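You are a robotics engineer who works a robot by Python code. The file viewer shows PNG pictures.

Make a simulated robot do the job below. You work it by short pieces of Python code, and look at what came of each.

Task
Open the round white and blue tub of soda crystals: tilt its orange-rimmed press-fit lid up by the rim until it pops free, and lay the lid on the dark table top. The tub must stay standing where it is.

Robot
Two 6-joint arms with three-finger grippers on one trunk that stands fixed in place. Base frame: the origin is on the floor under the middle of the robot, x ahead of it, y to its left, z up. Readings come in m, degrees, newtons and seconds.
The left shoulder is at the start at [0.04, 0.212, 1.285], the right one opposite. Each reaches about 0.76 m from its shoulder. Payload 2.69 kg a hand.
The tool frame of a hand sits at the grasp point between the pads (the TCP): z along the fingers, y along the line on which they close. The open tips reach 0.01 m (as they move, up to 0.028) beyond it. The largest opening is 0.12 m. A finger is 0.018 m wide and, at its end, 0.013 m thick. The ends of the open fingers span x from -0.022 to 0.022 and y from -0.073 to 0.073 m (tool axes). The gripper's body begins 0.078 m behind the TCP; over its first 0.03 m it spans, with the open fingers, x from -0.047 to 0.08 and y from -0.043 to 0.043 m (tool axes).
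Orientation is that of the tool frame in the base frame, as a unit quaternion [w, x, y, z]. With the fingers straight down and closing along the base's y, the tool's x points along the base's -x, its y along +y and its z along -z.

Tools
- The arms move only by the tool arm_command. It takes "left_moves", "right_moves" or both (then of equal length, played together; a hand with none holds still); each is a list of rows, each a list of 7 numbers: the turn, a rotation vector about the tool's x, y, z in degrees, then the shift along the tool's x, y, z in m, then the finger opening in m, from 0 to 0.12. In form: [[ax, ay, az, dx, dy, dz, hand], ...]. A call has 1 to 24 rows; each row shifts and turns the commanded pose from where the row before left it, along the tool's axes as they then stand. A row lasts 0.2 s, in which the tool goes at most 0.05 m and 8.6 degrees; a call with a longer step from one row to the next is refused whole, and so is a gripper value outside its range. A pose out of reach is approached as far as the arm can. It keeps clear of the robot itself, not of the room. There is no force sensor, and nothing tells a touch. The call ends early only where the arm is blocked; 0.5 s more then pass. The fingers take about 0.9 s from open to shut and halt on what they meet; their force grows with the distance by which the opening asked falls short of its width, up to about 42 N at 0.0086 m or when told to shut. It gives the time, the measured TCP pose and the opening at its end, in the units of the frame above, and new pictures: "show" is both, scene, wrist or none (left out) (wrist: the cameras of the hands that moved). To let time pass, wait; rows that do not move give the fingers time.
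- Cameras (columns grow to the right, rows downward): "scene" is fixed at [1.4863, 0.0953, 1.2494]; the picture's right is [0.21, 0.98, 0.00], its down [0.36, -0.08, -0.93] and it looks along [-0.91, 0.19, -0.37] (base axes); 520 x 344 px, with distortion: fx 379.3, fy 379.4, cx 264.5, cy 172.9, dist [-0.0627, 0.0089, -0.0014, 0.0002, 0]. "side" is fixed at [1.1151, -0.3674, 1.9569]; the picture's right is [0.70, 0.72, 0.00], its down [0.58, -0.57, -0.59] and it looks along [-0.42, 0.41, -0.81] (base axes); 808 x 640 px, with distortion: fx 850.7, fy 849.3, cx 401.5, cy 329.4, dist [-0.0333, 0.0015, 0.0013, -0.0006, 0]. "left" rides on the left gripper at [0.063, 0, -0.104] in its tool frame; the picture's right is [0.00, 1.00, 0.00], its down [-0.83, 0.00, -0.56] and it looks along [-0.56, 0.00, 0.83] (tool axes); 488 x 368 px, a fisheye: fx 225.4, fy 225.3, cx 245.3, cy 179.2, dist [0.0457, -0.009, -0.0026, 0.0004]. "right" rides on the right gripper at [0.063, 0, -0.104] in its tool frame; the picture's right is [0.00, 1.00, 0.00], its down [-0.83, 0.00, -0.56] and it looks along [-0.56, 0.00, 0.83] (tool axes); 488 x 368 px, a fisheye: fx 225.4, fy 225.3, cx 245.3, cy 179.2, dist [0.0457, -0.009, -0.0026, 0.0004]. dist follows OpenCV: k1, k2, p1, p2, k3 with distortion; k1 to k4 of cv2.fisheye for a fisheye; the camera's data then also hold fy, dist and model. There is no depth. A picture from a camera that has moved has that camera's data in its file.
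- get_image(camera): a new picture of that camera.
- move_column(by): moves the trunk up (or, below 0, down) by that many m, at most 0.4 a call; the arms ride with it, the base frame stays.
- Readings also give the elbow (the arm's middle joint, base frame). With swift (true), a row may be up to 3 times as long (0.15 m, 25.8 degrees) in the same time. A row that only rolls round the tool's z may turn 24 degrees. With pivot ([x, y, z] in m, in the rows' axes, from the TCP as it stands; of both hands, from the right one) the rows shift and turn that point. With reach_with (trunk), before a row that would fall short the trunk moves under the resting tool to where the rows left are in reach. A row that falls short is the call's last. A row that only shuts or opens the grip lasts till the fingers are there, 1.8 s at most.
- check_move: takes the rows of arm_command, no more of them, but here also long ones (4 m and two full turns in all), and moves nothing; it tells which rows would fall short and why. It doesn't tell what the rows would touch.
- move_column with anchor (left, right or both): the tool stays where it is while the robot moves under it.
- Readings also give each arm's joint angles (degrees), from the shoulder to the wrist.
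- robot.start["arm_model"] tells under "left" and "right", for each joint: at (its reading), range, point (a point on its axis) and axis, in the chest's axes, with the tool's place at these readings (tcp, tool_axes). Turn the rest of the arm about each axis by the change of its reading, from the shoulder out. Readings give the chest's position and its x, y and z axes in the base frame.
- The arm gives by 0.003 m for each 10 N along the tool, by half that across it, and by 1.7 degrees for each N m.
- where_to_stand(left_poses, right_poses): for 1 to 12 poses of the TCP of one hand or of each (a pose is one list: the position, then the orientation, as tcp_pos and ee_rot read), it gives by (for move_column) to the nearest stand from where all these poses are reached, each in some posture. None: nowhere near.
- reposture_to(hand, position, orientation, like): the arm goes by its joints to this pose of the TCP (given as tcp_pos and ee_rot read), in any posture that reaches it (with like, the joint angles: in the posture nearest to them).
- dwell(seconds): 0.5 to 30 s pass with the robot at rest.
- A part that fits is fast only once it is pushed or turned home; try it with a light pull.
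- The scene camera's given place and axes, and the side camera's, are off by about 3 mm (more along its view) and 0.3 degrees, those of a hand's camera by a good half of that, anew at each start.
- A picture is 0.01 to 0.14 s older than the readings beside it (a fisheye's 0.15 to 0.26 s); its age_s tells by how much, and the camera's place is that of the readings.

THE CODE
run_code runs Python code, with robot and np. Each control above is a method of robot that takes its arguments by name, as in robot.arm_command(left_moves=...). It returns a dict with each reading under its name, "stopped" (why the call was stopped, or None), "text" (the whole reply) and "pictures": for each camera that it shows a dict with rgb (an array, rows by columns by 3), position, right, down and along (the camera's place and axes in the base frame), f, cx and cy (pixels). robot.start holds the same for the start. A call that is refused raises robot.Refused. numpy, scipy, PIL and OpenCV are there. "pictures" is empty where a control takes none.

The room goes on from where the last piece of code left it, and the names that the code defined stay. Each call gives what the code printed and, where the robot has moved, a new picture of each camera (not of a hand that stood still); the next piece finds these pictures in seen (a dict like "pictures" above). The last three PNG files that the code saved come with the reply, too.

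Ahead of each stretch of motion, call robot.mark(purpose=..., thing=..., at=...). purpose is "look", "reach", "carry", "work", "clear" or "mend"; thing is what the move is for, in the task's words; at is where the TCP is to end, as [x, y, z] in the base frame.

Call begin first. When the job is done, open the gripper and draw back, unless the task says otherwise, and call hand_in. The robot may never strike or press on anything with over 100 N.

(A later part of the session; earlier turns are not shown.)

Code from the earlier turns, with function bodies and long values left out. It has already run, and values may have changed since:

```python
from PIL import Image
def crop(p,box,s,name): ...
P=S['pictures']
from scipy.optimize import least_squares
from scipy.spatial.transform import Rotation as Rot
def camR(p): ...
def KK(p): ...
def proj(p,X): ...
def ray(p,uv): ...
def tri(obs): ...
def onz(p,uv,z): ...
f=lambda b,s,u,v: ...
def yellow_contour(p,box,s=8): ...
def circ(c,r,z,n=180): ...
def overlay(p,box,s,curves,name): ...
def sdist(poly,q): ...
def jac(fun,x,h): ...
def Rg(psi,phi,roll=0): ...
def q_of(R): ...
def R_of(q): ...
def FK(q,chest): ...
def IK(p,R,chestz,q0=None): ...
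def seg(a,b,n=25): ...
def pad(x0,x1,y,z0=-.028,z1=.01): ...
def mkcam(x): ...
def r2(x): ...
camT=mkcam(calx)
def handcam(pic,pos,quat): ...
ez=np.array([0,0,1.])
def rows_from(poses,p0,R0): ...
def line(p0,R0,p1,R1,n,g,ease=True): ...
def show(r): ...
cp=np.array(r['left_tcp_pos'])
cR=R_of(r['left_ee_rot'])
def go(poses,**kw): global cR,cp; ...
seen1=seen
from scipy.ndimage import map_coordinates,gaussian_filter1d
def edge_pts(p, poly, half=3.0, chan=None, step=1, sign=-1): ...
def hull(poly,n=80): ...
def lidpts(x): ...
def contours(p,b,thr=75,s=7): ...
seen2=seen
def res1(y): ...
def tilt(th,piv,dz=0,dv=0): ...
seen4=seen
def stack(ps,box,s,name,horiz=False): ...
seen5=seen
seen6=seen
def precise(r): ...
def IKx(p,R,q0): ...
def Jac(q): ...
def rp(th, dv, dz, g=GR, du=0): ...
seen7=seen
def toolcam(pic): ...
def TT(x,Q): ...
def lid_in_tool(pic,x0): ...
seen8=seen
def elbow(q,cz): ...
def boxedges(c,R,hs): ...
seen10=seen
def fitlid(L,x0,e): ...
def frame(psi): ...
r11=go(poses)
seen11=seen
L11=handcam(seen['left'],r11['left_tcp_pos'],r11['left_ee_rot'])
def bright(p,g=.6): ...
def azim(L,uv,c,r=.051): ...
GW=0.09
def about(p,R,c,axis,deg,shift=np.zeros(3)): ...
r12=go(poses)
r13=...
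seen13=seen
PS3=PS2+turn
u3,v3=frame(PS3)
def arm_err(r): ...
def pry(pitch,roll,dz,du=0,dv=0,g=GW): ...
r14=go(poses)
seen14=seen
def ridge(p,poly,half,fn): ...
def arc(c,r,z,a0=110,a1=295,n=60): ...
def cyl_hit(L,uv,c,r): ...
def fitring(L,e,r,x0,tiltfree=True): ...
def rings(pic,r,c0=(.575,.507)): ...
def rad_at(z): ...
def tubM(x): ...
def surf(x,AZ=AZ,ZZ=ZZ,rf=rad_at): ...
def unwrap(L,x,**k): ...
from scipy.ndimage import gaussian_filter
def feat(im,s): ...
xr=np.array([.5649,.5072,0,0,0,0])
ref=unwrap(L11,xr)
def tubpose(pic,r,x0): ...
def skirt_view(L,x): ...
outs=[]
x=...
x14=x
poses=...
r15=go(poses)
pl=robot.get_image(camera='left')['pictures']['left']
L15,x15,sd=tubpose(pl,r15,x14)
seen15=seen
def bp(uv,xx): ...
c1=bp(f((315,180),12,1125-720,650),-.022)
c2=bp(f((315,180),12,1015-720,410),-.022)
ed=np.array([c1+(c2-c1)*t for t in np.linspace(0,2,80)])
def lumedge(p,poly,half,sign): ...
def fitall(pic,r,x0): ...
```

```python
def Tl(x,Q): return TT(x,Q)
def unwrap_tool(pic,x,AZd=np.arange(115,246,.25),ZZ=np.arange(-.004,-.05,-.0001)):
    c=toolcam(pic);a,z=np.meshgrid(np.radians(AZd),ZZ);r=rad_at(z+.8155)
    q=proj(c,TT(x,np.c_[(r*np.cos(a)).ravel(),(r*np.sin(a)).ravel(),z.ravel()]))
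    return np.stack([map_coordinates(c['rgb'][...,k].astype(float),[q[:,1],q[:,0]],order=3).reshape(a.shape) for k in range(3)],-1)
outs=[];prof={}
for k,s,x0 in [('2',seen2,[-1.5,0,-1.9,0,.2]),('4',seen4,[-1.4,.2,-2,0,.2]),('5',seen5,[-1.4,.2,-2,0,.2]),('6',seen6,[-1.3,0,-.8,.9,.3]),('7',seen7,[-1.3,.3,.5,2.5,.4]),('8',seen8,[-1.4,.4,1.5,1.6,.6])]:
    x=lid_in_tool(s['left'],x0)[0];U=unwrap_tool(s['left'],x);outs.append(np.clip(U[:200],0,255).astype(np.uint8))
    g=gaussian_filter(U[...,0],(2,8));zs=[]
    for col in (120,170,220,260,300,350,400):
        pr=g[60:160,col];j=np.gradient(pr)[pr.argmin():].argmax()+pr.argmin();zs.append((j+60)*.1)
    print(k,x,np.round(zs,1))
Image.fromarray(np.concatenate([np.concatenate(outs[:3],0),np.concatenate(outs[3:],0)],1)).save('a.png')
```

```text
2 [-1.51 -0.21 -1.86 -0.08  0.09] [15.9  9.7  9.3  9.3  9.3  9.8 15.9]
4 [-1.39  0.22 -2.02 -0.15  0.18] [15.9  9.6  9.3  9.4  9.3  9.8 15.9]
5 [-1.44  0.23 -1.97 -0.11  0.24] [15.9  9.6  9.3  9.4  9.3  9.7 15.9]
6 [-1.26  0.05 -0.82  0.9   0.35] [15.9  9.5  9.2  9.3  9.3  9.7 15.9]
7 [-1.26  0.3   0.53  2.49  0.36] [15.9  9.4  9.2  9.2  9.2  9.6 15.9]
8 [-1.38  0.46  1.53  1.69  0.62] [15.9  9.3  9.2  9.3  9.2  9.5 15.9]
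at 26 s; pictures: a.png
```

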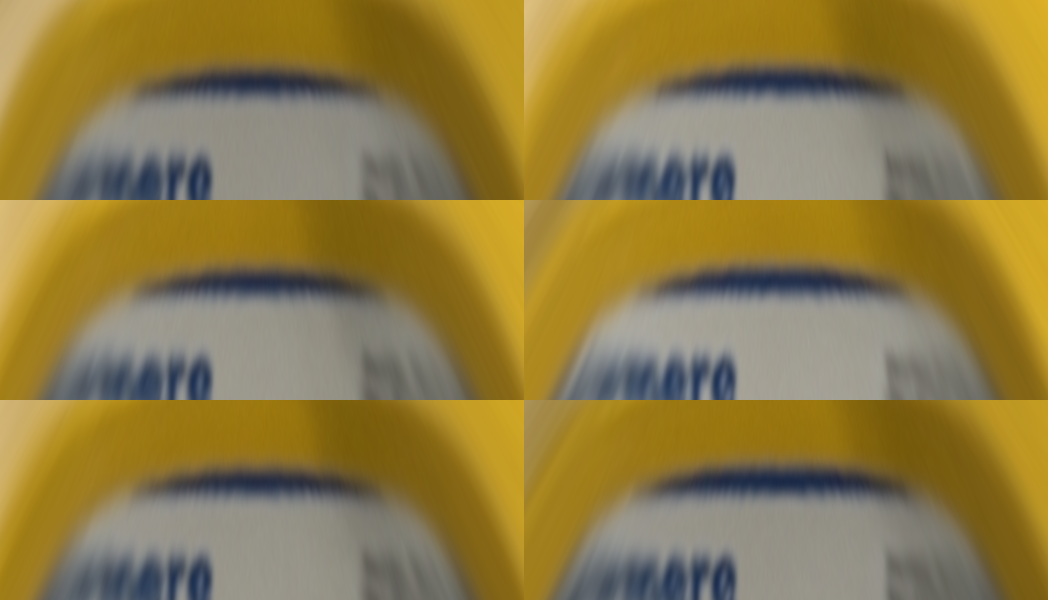

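```python
for nm,uv,xx in [('pair prox knuckle end',(1395,305),.022),('pair prox base end',(1335,625),.022),('pair pad rear corner +x',(1335,235),.022),('pair knuckle',(1455,285),.024),
                 ('single pad rear',(85,530),-.009),('single prox a',(35,520),-.009),('single prox b',(110,790),-.009),('upper prox a',(1255,600),-.022),('upper prox b',(1215,770),-.022)]:
    print(nm,bp(f((110,110),5,*uv),xx).round(4))
crop(bright(seen15['left'],.5),(320,115,430,295),7,'a.png')
crop(bright(seen15['left'],.5),(70,135,160,295),7,'b.png')
crop(seen15['side'],(440,195,580,315),8,'c.png')
```

```text
pair prox knuckle end [ 0.022   0.0556 -0.0386]
pair prox base end [ 0.022   0.0344 -0.0689]
pair pad rear corner +x [ 0.022   0.0561 -0.0276]
pair knuckle [ 0.024   0.0605 -0.0389]
single pad rear [-0.009  -0.0559 -0.029 ]
single prox a [-0.009  -0.0623 -0.0279]
single prox b [-0.009  -0.0416 -0.058 ]
upper prox a [-0.022   0.0628 -0.0267]
upper prox b [-0.022   0.0504 -0.0475]
at 26 s; pictures: a.png, b.png, c.png
```

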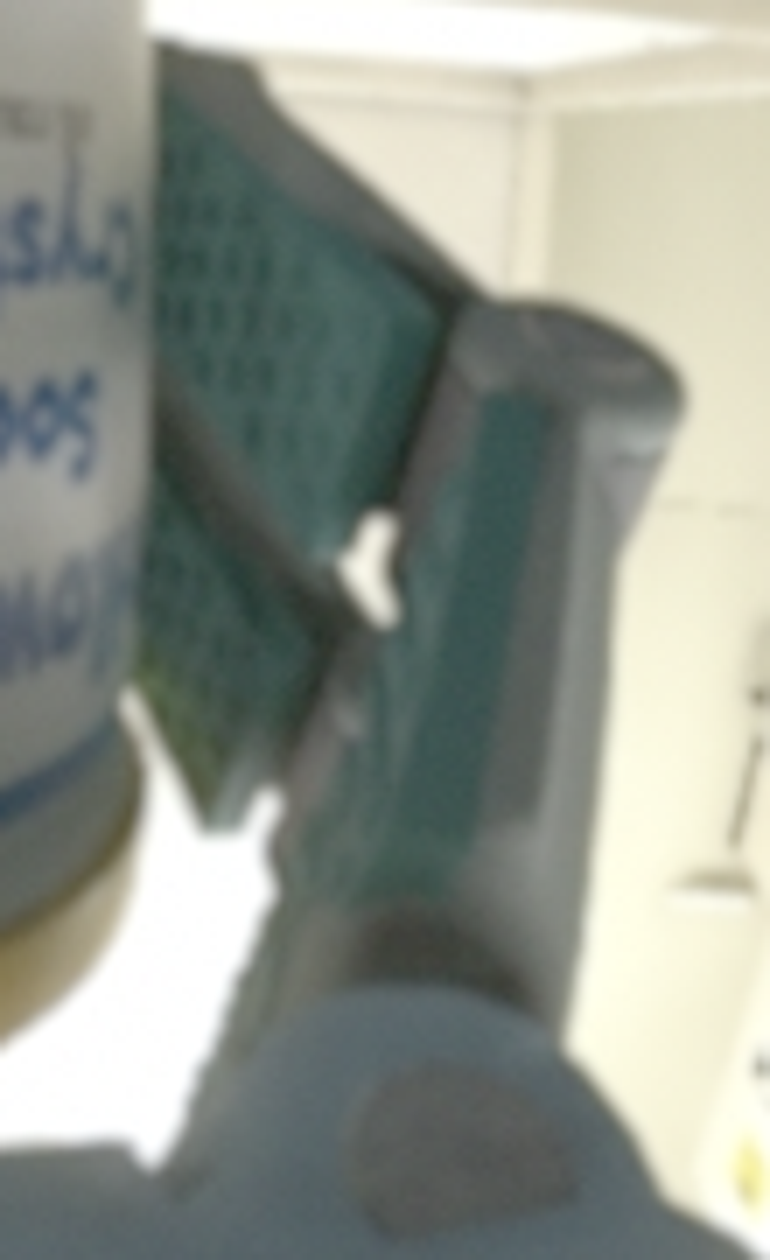

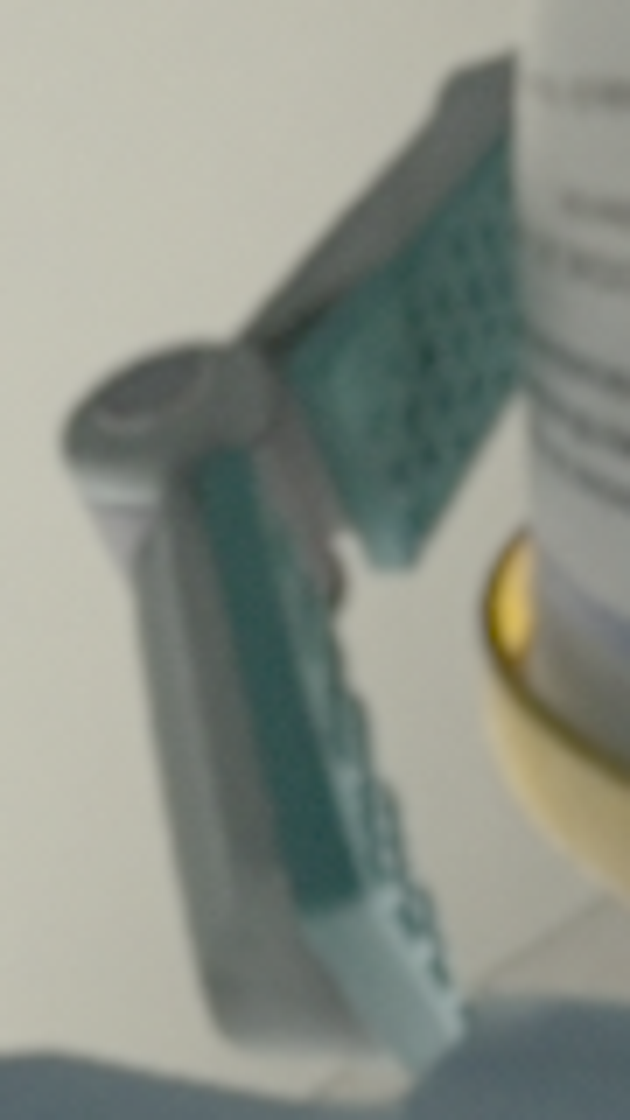

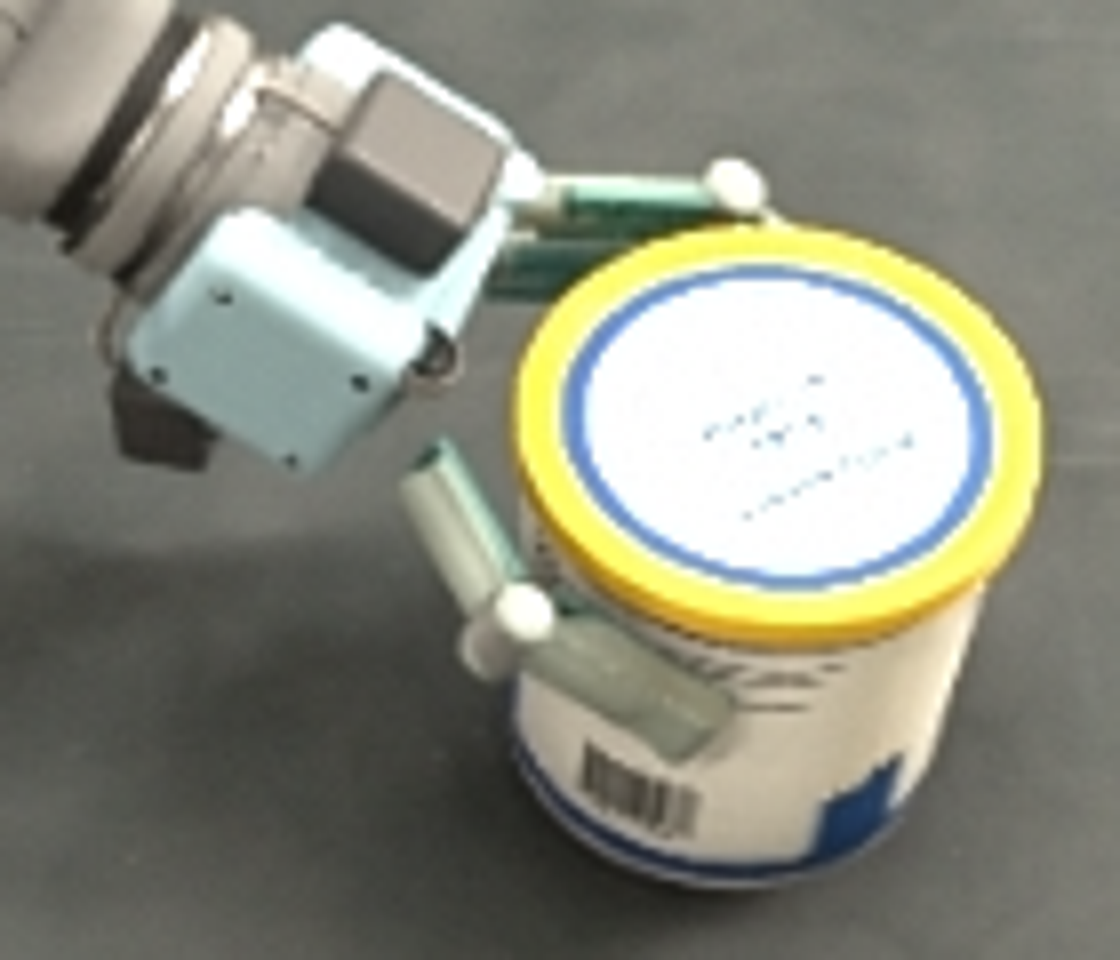

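```python
AX=np.array([.5762,.5070,0])
R3=Rg(PS3,82);W3=AX+0.0103*u3+0.783*ez
p_,R_,_=pry(13.8,-.8,-.0008,-.0035,.0005)
poses=[pry(14.4,0,-.004,-.004,.0025),(p_,R_,GW),(p_,R_,.115)]+line(p_,R_,W3,R3,4,.115,ease=False)+[(W3,R3,.109),(W3+.003*ez,R3,.109),(W3+.0058*ez,R3,.109)]
robot.mark(purpose='mend',thing='finger under the lid rim, seated deeper',at=[float(a) for a in poses[-1][0]])
print(robot.check_move(left_moves=rows_from(poses,cp,cR))['text'])
r16=go(poses);arm_err(r16)
pl=robot.get_image(camera='left')['pictures']['left']
L16,x16,sd=tubpose(pl,r16,[.576,.507,.001,0,0,-12]);print(x16.round(4),sd)
crop(bright(pl),(70,110,420,310),4,'a.png')
crop(bright(pl,.7),(315,180,395,280),10,'b.png')
stack([seen13['scene'],r16['pictures']['scene']],(295,160,375,240),10,'c.png',True)
```

```text
every row is in reach
None 29.1 [0.5848 0.5105 0.7872] [0.644, -0.147, 0.74, 0.124] 0.1082 [19.4, 33.2, 0.0, 71.7, -14.7, -16.9, 46.7] [0.0003, 0.001, 1.0476]
err mm [-1.  -0.  -1.6] deg [-0.33  0.   -0.12]
arm [-2.4 -0.1 -0.4] [-0.38 -0.11 -0.16] world [-1.9  0.6 -1.6] [0.0007, 0.0004, 1.0]
[ 5.74800e-01  5.07700e-01  2.30000e-03  2.06400e-01  1.48100e-01
 -1.24865e+01] 0.17098788624449168
at 29 s; pictures: scene, left, side, a.png, b.png, c.png
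```

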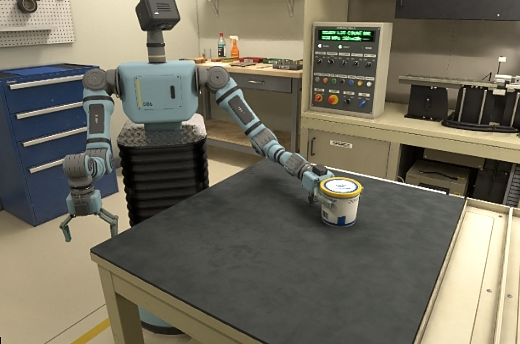

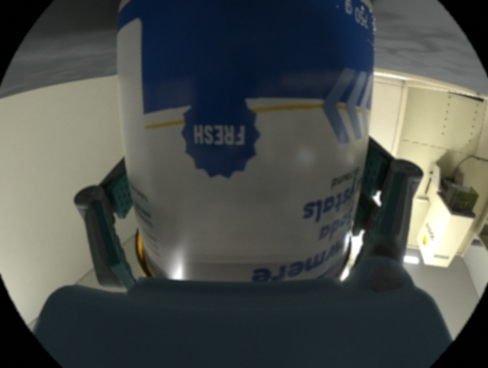

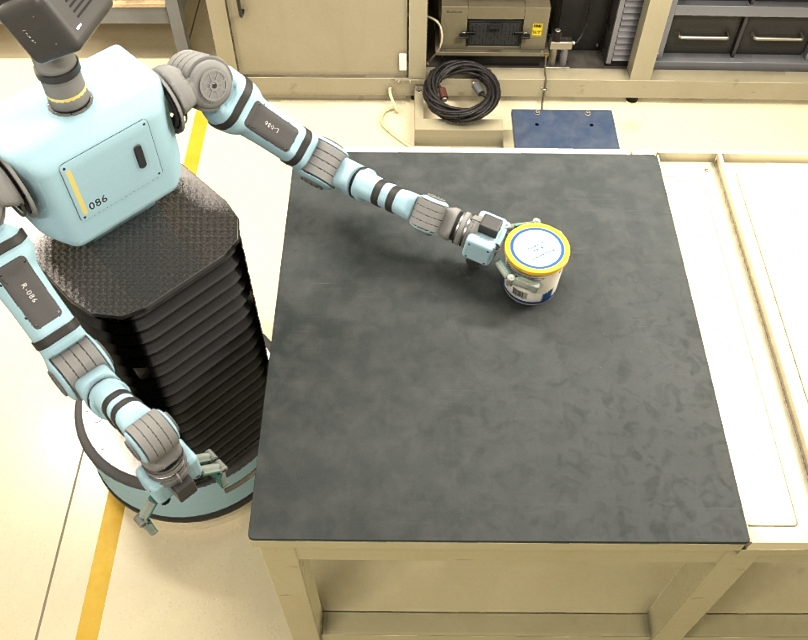

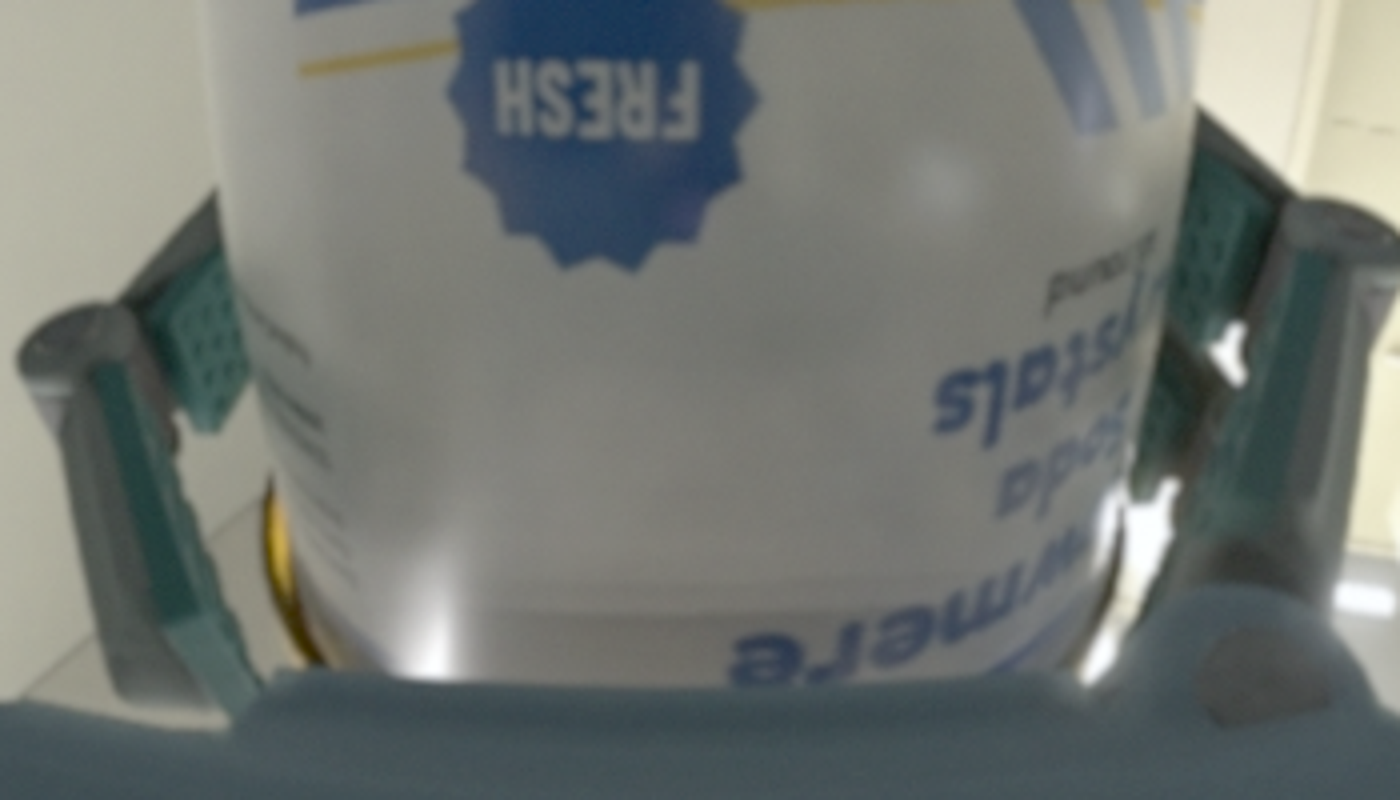

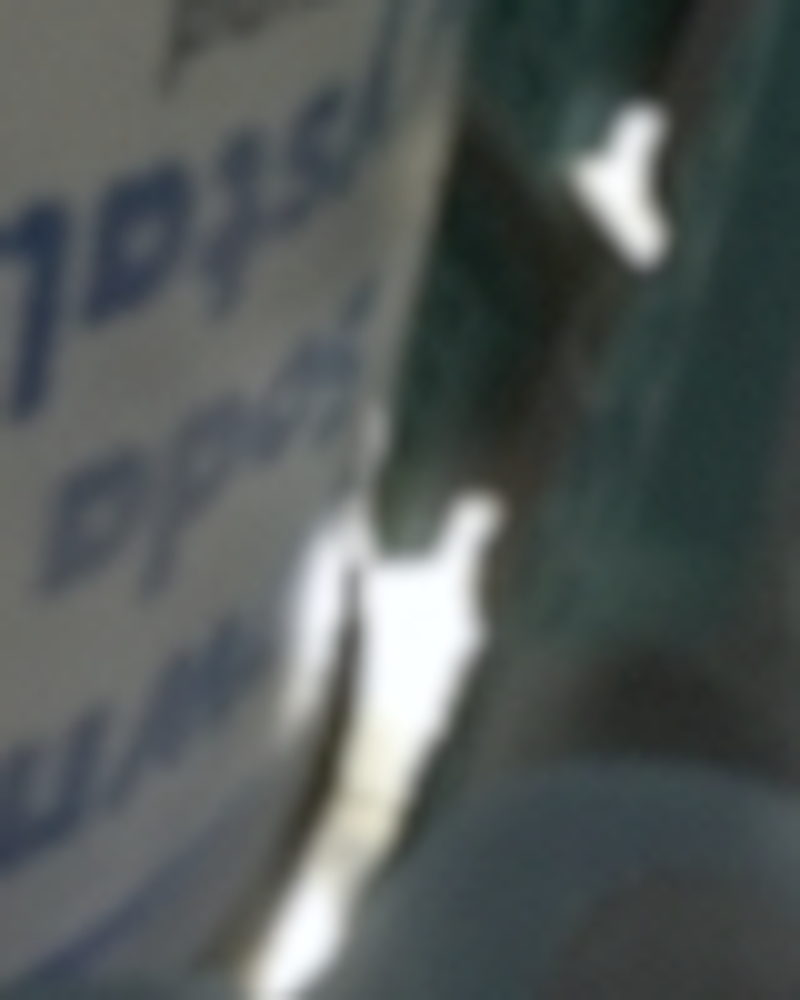

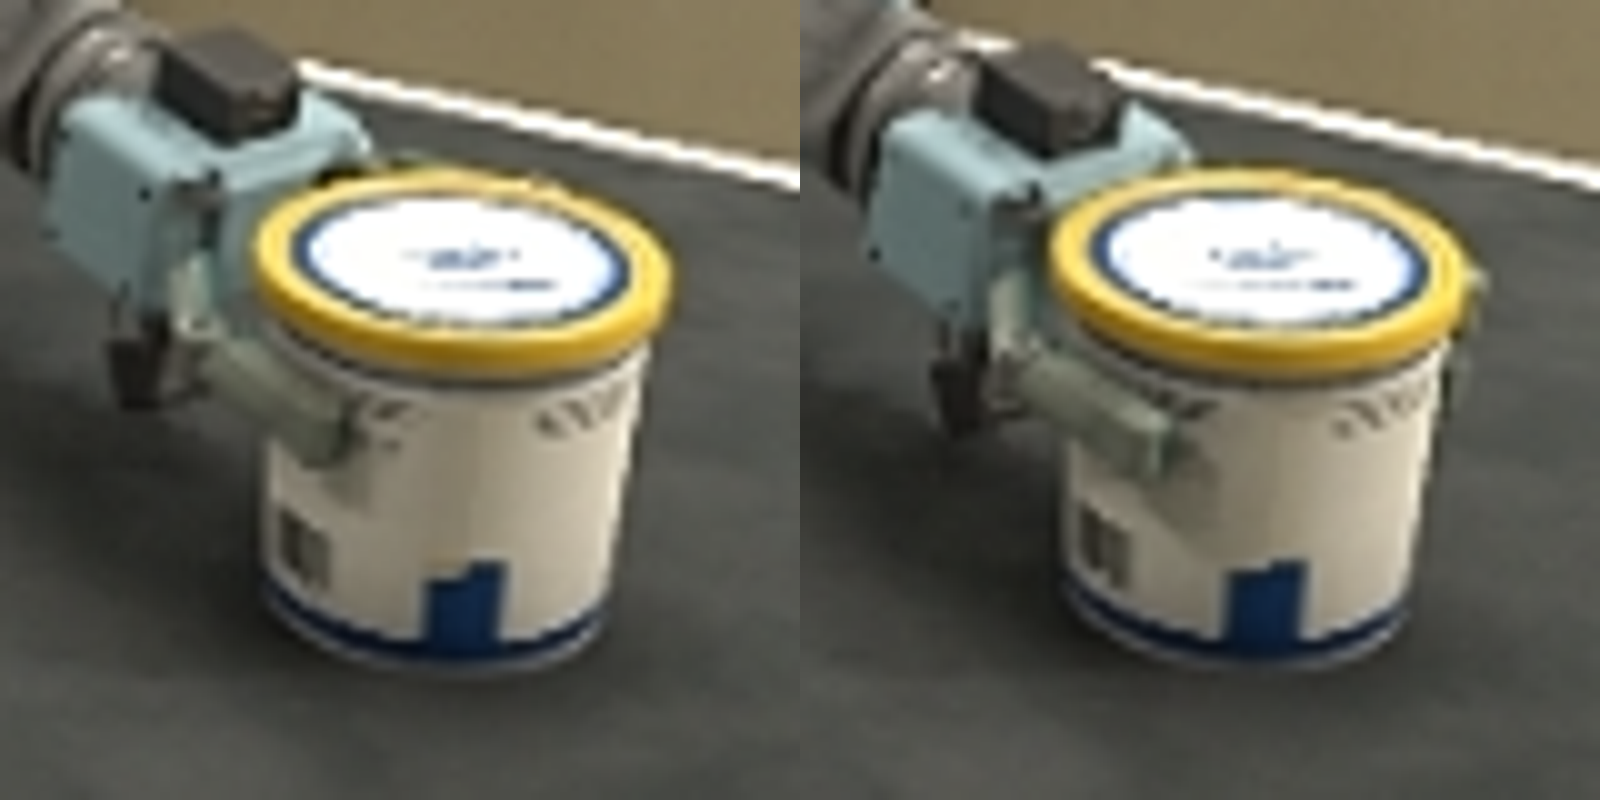

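```python
seen16=seen
W4,R4=cp-0.0008*ez,cR.copy()
def pry2(pitch,roll,dz,dv=0,du=0,g=GW):
    c=W4-0.0245*u3+0.022*ez
    p,R=about(W4,R4,c,v3,pitch);p,R=about(p,R,p,u3,roll)
    return (p+dz*ez+du*u3+dv*v3,R,g)
poses=[(cp,cR,GW)]+[pry2(*a) for a in [(0,.9,-.0015,.0015),(.3,1.9,-.004,.004),(.8,2.9,-.0065,.007),(2,3.5,-.008,.009),(4,3.5,-.0083,.0105),(6,3.4,-.0083,.0115),(8,3.3,-.0083,.0125)]]
robot.mark(purpose='work',thing='lid, levered up by its rim',at=[float(a) for a in poses[-1][0]])
r17=go(poses);arm_err(r17)
pl=robot.get_image(camera='left')['pictures']['left']
L17,x17,sd=tubpose(pl,r17,[.575,.509,.001,0,0,-12]);print(x17.round(4),sd)
crop(bright(pl),(70,110,420,310),4,'a.png')
crop(bright(pl,.7),(315,180,395,280),10,'b.png')
stack([seen16['scene'],r17['pictures']['scene']],(295,160,375,240),10,'c.png',True)
```

```text
None 31.4 [0.579  0.5162 0.7844] [0.596, -0.148, 0.78, 0.119] 0.1052 [20.0, 36.0, 0.0, 74.0, 4.0, -25.4, 30.2] [-0.0023, -0.003, 1.0478]
err mm [-0.9 -5.1  7.9] deg [-2.77 -0.86 -0.44]
arm [-0.7 -2.4  6.4] [-2.77 -0.81 -0.32] world [-3.4 -3.8  8.1] [-0.001, -0.0029, 1.0]
[ 5.72800e-01  5.13400e-01  1.30000e-03  9.32300e-01  9.34600e-01
 -1.31141e+01] 0.15968364764467008
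at 31 s; pictures: scene, left, side, a.png, b.png, c.png
```

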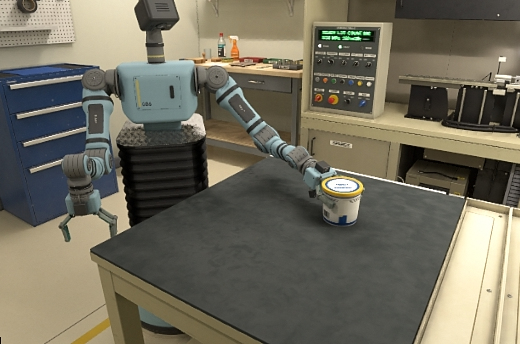

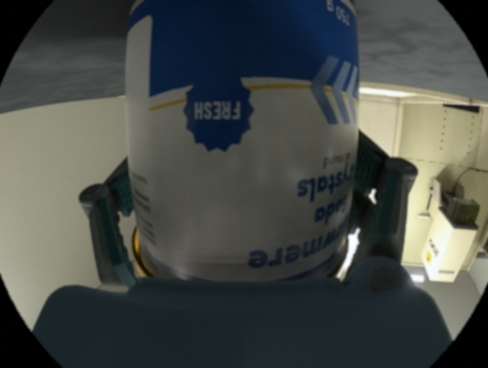

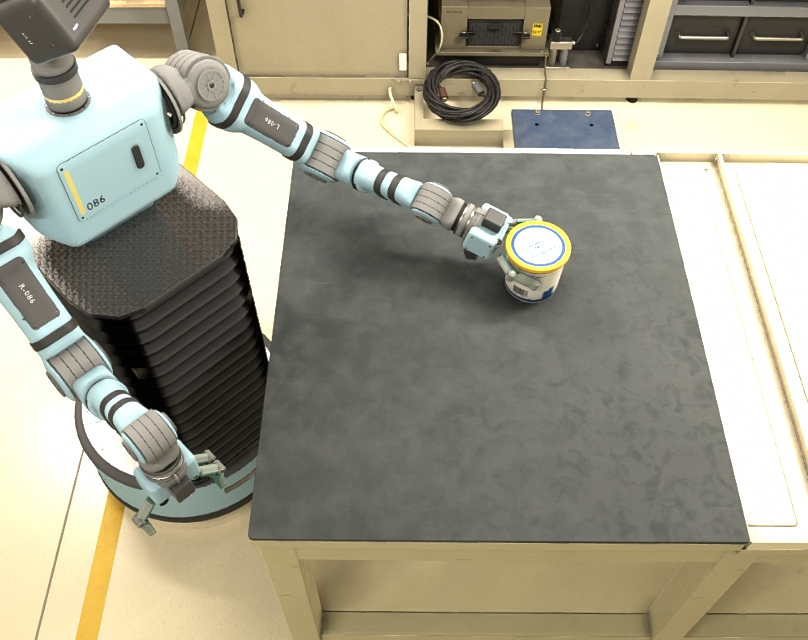

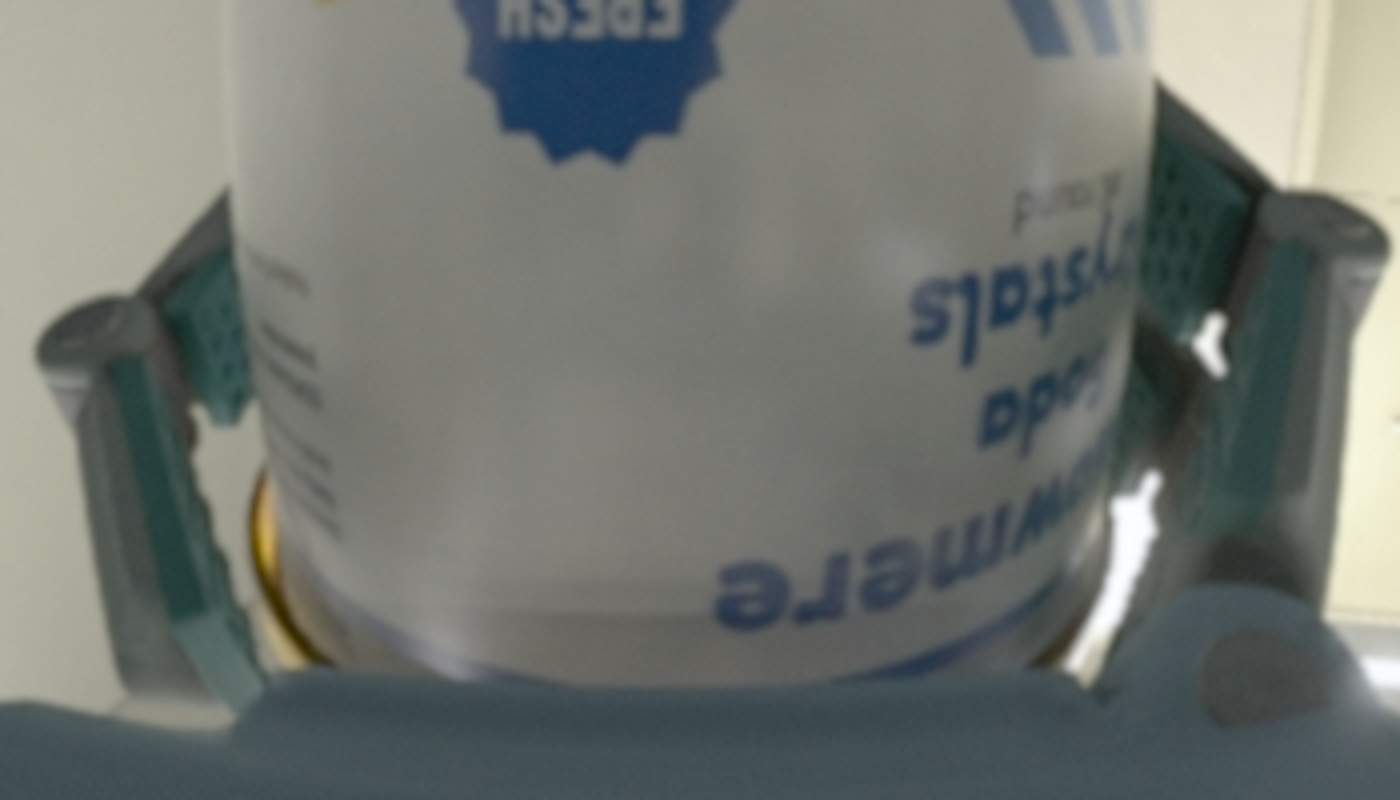

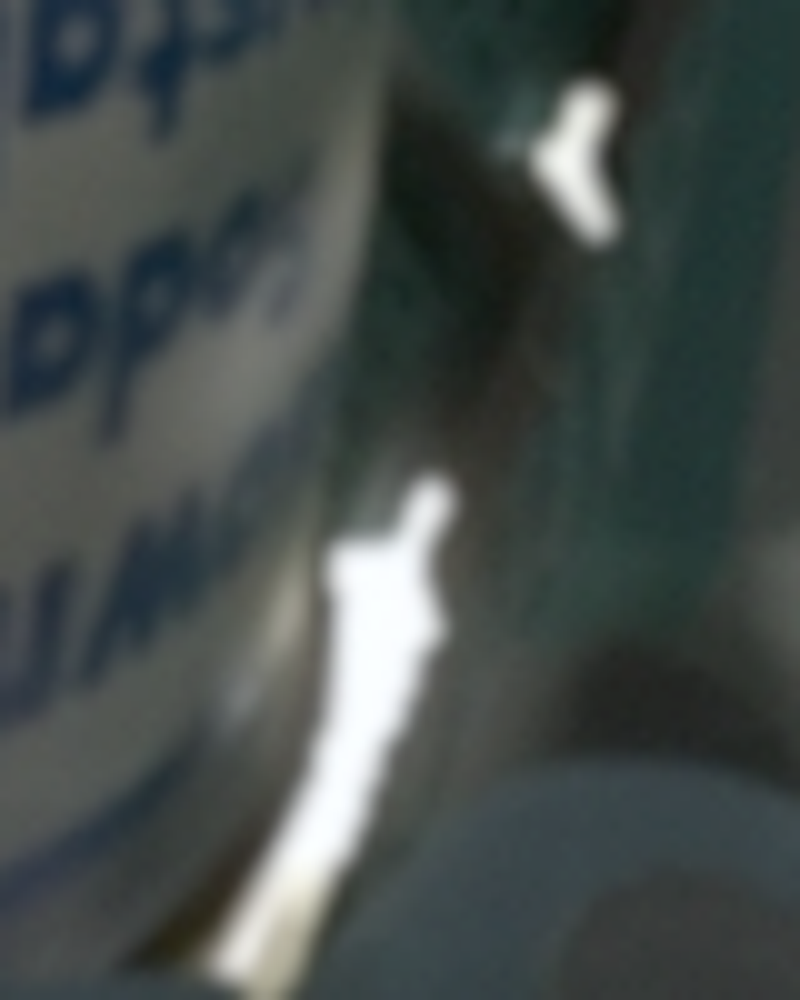

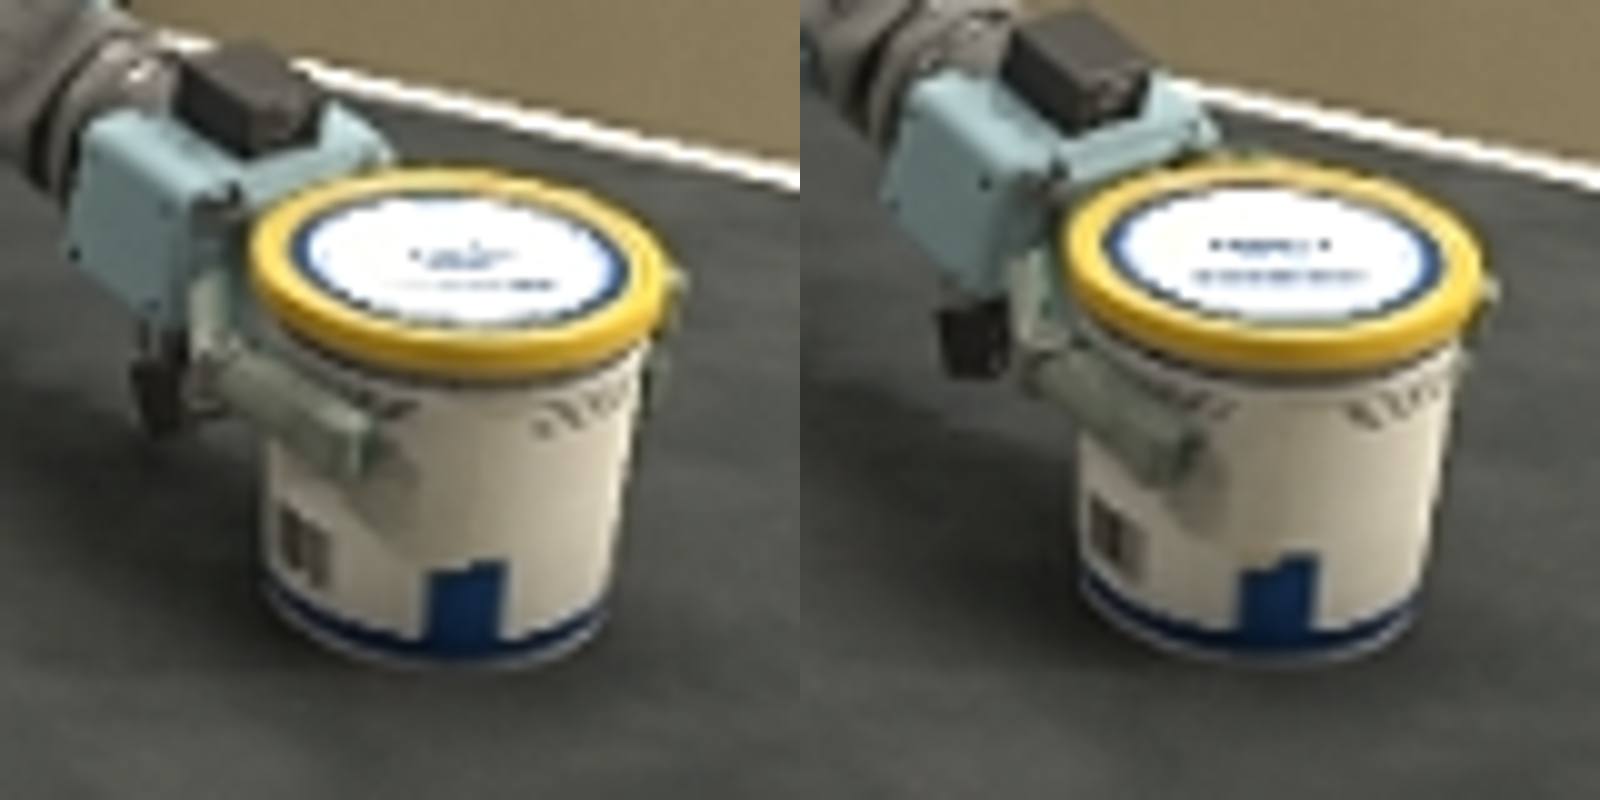

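```python
seen17=seen
def predicted(Lsrc,xs,Ldst,xd):
    pass
def ringsW(x):
    M=tubM(x);c=np.array([x[0],x[1],.79+x[2]])
    return [circ([0,0],.0578,.8123-.79)@M.T+c,circ([0,0],.0533,.8048-.79)@M.T+c]
def ov(L,x,box,s):
    overlay(bright(L,.6),box,s,ringsW(x),'t.png');return np.array(Image.open('t.png'))
L13,x13,_=tubpose(seen13['left'],r13,[.5744,.5086,.0018,.3,0,-12.5])
Image.fromarray(np.concatenate([np.concatenate([ov(L,x,(120,200,190,290),6),ov(L,x,(280,200,375,290),6)],1) for L,x in((L13,x13),(L16,x16),(L17,x17))],0)).save('a.png')
stack([seen16['side'],seen17['side']],(490,205,590,315),8,'b.png',True)
for r in (r11,r12,r13,r14,r15,r16,r17):
    p,R,pw,Rw=precise(r);print(p.round(4),r['chest position'],r['chest axes'][2],pw.round(4),r['left_tcp_pos'])
```

```text
[ 0.5622  0.5041 -0.2633] [-0.0002, -0.0003, 1.0482] [0.0003, 0.0001, 1.0] [0.5619 0.5038 0.7847] [0.5625, 0.504, 0.7831]
[ 0.5618  0.505  -0.2609] [-0.0003, -0.0004, 1.0482] [0.0002, 0.0, 1.0] [0.5615 0.5045 0.7871] [0.5624, 0.5054, 0.7878]
[ 0.5717  0.5067 -0.2601] [0.0001, 0.0001, 1.0482] [0.0006, 0.0005, 1.0] [0.5718 0.5065 0.7875] [0.5715, 0.5078, 0.7873]
[ 0.5704  0.5046 -0.2614] [-0.0011, -0.0014, 1.0479] [-0.0008, -0.0011, 1.0] [0.5696 0.5033 0.7875] [0.572, 0.5042, 0.7882]
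[ 0.567   0.506  -0.2637] [-0.0004, -0.0014, 1.0473] [-0.0008, -0.0019, 1.0] [0.5671 0.5049 0.785 ] [0.5675, 0.5038, 0.7857]
[ 0.5836  0.5099 -0.2598] [0.0003, 0.001, 1.0476] [0.0007, 0.0004, 1.0] [0.5837 0.5108 0.7872] [0.5848, 0.5105, 0.7872]
[ 0.5782  0.5187 -0.2653] [-0.0023, -0.003, 1.0478] [-0.001, -0.0029, 1.0] [0.5762 0.5164 0.7846] [0.579, 0.5162, 0.7844]
at 31 s; pictures: t.png, a.png, b.png
```

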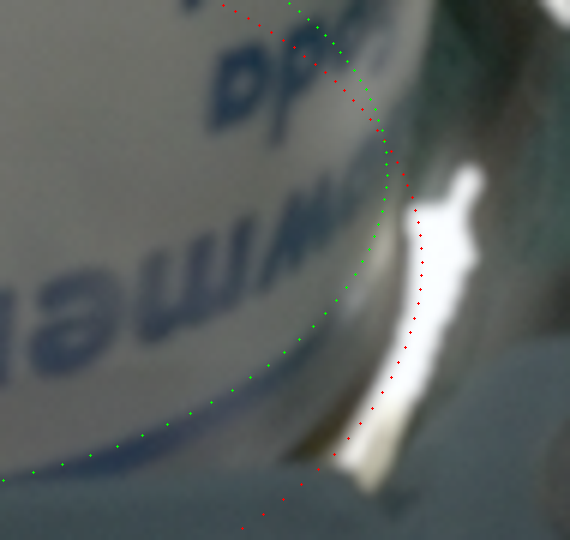

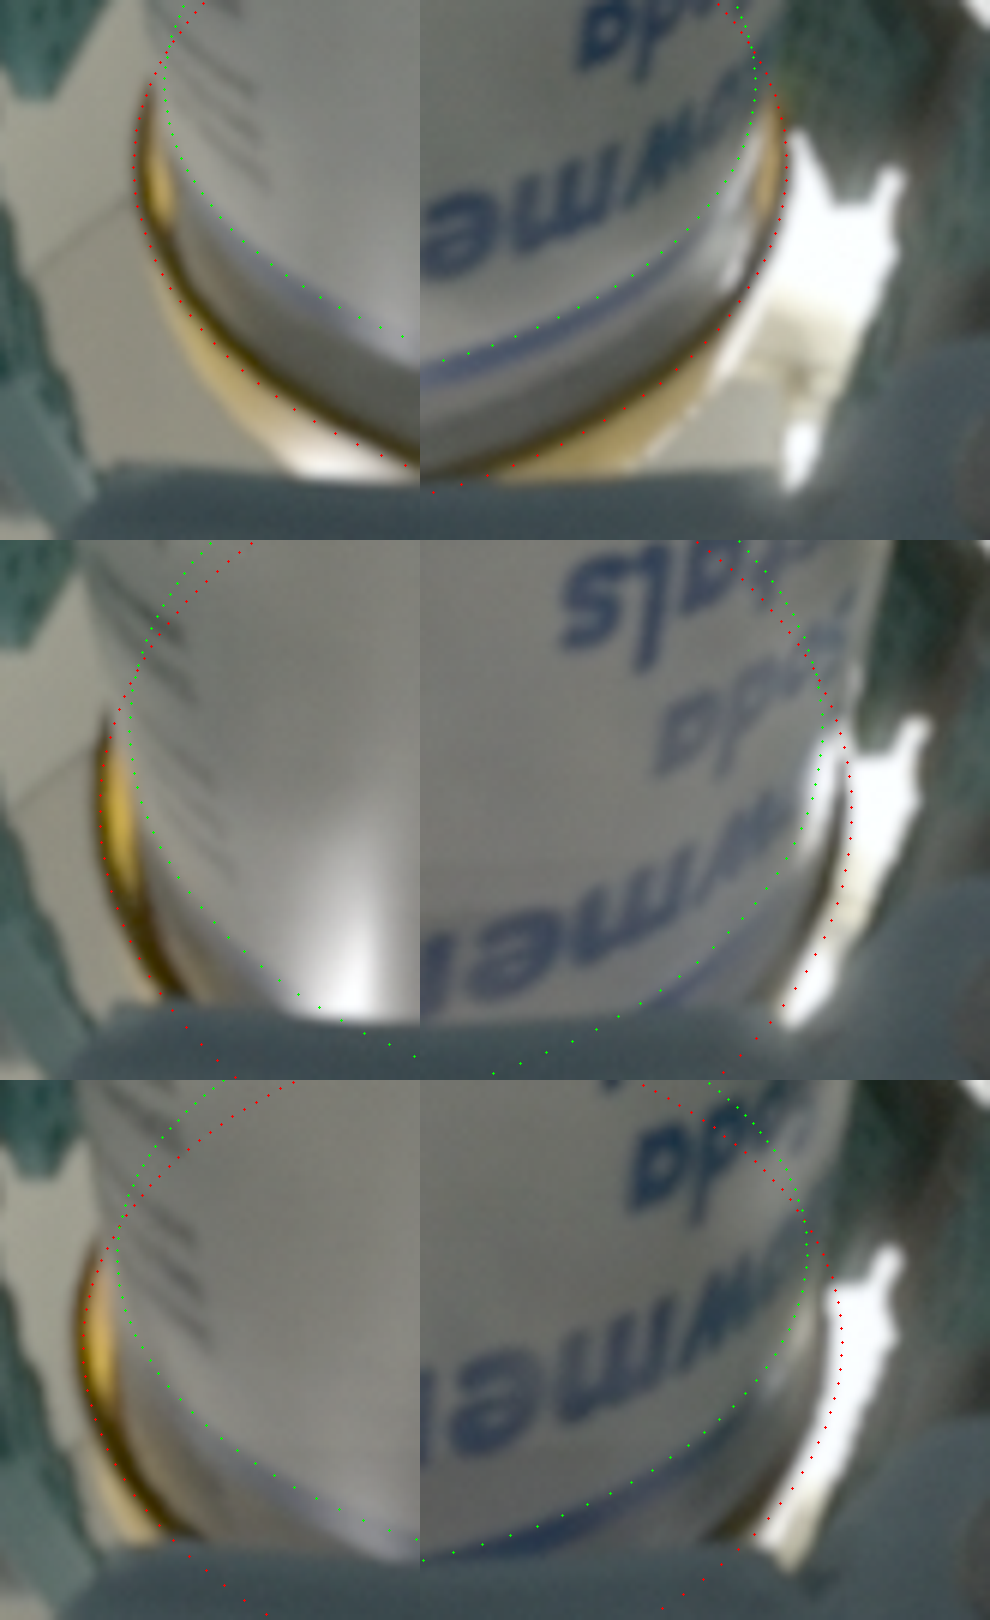

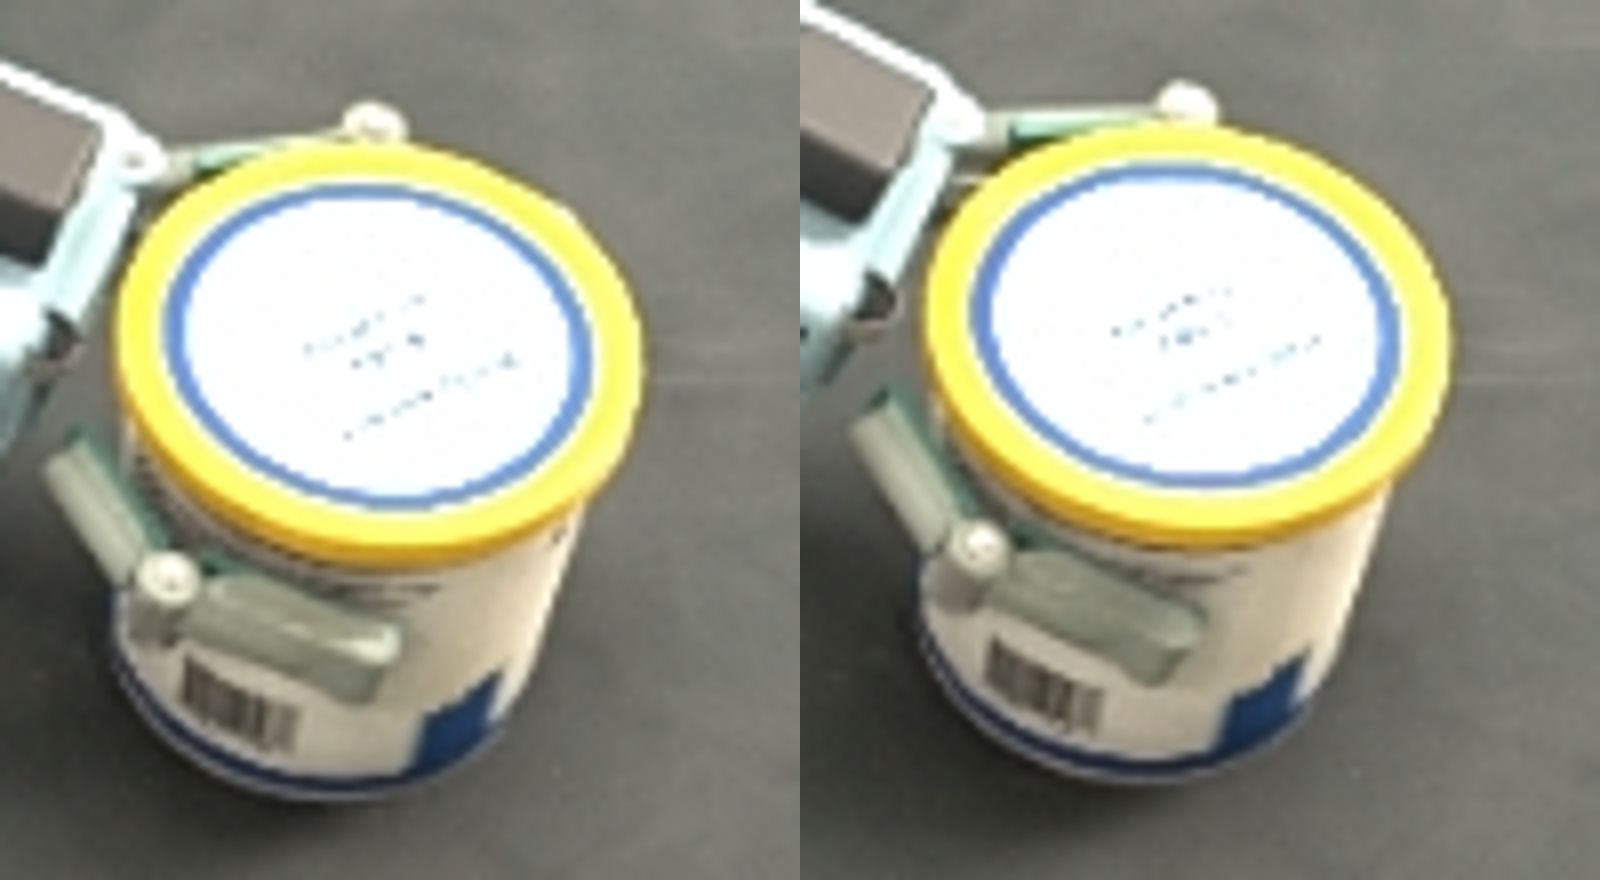

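```python
def sidecam(p):
    c=dict(p);c['cx']=p['cx']-5;c['cy']=p['cy']-2.3;return c
gx,gy=np.meshgrid(np.arange(-.062,.0621,.001),np.arange(-.062,.0621,.001));rr=np.hypot(gx,gy)
def lidtex(c,x):
    Q=np.c_[gx.ravel(),gy.ravel(),np.zeros(gx.size)]
    M=Rot.from_rotvec(np.radians(x[3])*u3+np.radians(x[4])*v3).as_matrix()@Rot.from_rotvec([0,0,np.radians(x[2])]).as_matrix()
    q=proj(c,Q@M.T+[x[0],x[1],.819])
    return np.stack([map_coordinates(c['rgb'][...,k].astype(float),[q[:,1],q[:,0]],order=3).reshape(gx.shape) for k in range(3)],-1)
def walltex(c,x):
    a,z=np.meshgrid(np.radians(np.arange(280,372,.7)),np.arange(.752,.708,-.001));r=rad_at(z);a=a+np.radians(x[2])
    q=proj(c,np.c_[(x[0]+r*np.cos(a)).ravel(),(x[1]+r*np.sin(a)).ravel(),z.ravel()])
    return map_coordinates(c['rgb'][...,0].astype(float),[q[:,1],q[:,0]],order=3).reshape(a.shape)
c0=sidecam(P['side']);xref=np.array([.5765,.5068,0,0,0]);Lr=lidtex(c0,xref);Wr=walltex(c0,xref)
def nz(a): return (a-a.mean())/a.std()
outs=[Lr]
for k,s,x0 in [('1',seen1,[.5765,.5068,0]),('10',seen10,[.565,.507,14]),('11',seen11,[.565,.507,14]),('13',seen13,[.575,.508,1]),('14',seen14,[.576,.505,1]),('15',seen15,[.576,.507,1]),('16',seen16,[.575,.508,1]),('17',seen17,[.573,.513,1])]:
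    c=sidecam(s['side']);m1=(rr>.038)&(rr<.053);m2=rr<.036
    def fn(x):
        T=lidtex(c,x);return np.r_[(nz(gaussian_filter(T[...,0],1)[m1])-nz(gaussian_filter(Lr[...,0],1)[m1])),.5*(nz(gaussian_filter(T[...,0],1.5)[m2])-nz(gaussian_filter(Lr[...,0],1.5)[m2]))]
    hh=[3e-4]*2+[.4]*3;o=least_squares(fn,np.r_[x0,0,0],jac=lambda x:jac(fn,x,hh),x_scale=hh,max_nfev=20);outs.append(lidtex(c,o.x))
    fw=lambda x:(nz(gaussian_filter(walltex(c,x),1.5))-nz(gaussian_filter(Wr,1.5))).ravel()
    ow=least_squares(fw,x0,jac=lambda x:jac(fw,x,hh[:3]),x_scale=hh[:3],max_nfev=20,loss='soft_l1',f_scale=.3)
    print(k,'lid',o.x[:2].round(4),o.x[2:].round(1),'tub',ow.x[:2].round(4),ow.x[2].round(1))
im=np.concatenate([np.concatenate(outs[i:i+3],1) for i in (0,3,6)],0)
Image.fromarray(np.clip(im,0,255).astype(np.uint8)).resize((1125,1125),Image.BICUBIC).save('a.png')
```

```text
1 lid [0.5765 0.5068] [-0. -0.  0.] tub [0.5765 0.5068] 0.1
10 lid [0.5631 0.5062] [17.3 -0.1 -0. ] tub [0.5639 0.5066] 14.9
11 lid [0.5631 0.5063] [17.3 -0.2 -0. ] tub [0.5641 0.5066] 14.7
13 lid [0.5743 0.5081] [3.4 0.3 0. ] tub [0.5743 0.5086] 2.3
14 lid [0.5744 0.5054] [ 2.5  2.6 -0.3] tub [0.5742 0.5075] 2.6
15 lid [0.5742 0.5072] [ 3.2  0.8 -0.7] tub [0.5739 0.5082] 2.4
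16 lid [0.5741 0.5076] [3.8 0.9 0.4] tub [0.5728 0.5094] 2.2
17 lid [0.5716 0.5132] [3.1 1.4 0.5] tub [0.5704 0.5146] 1.8
at 31 s; pictures: a.png
```

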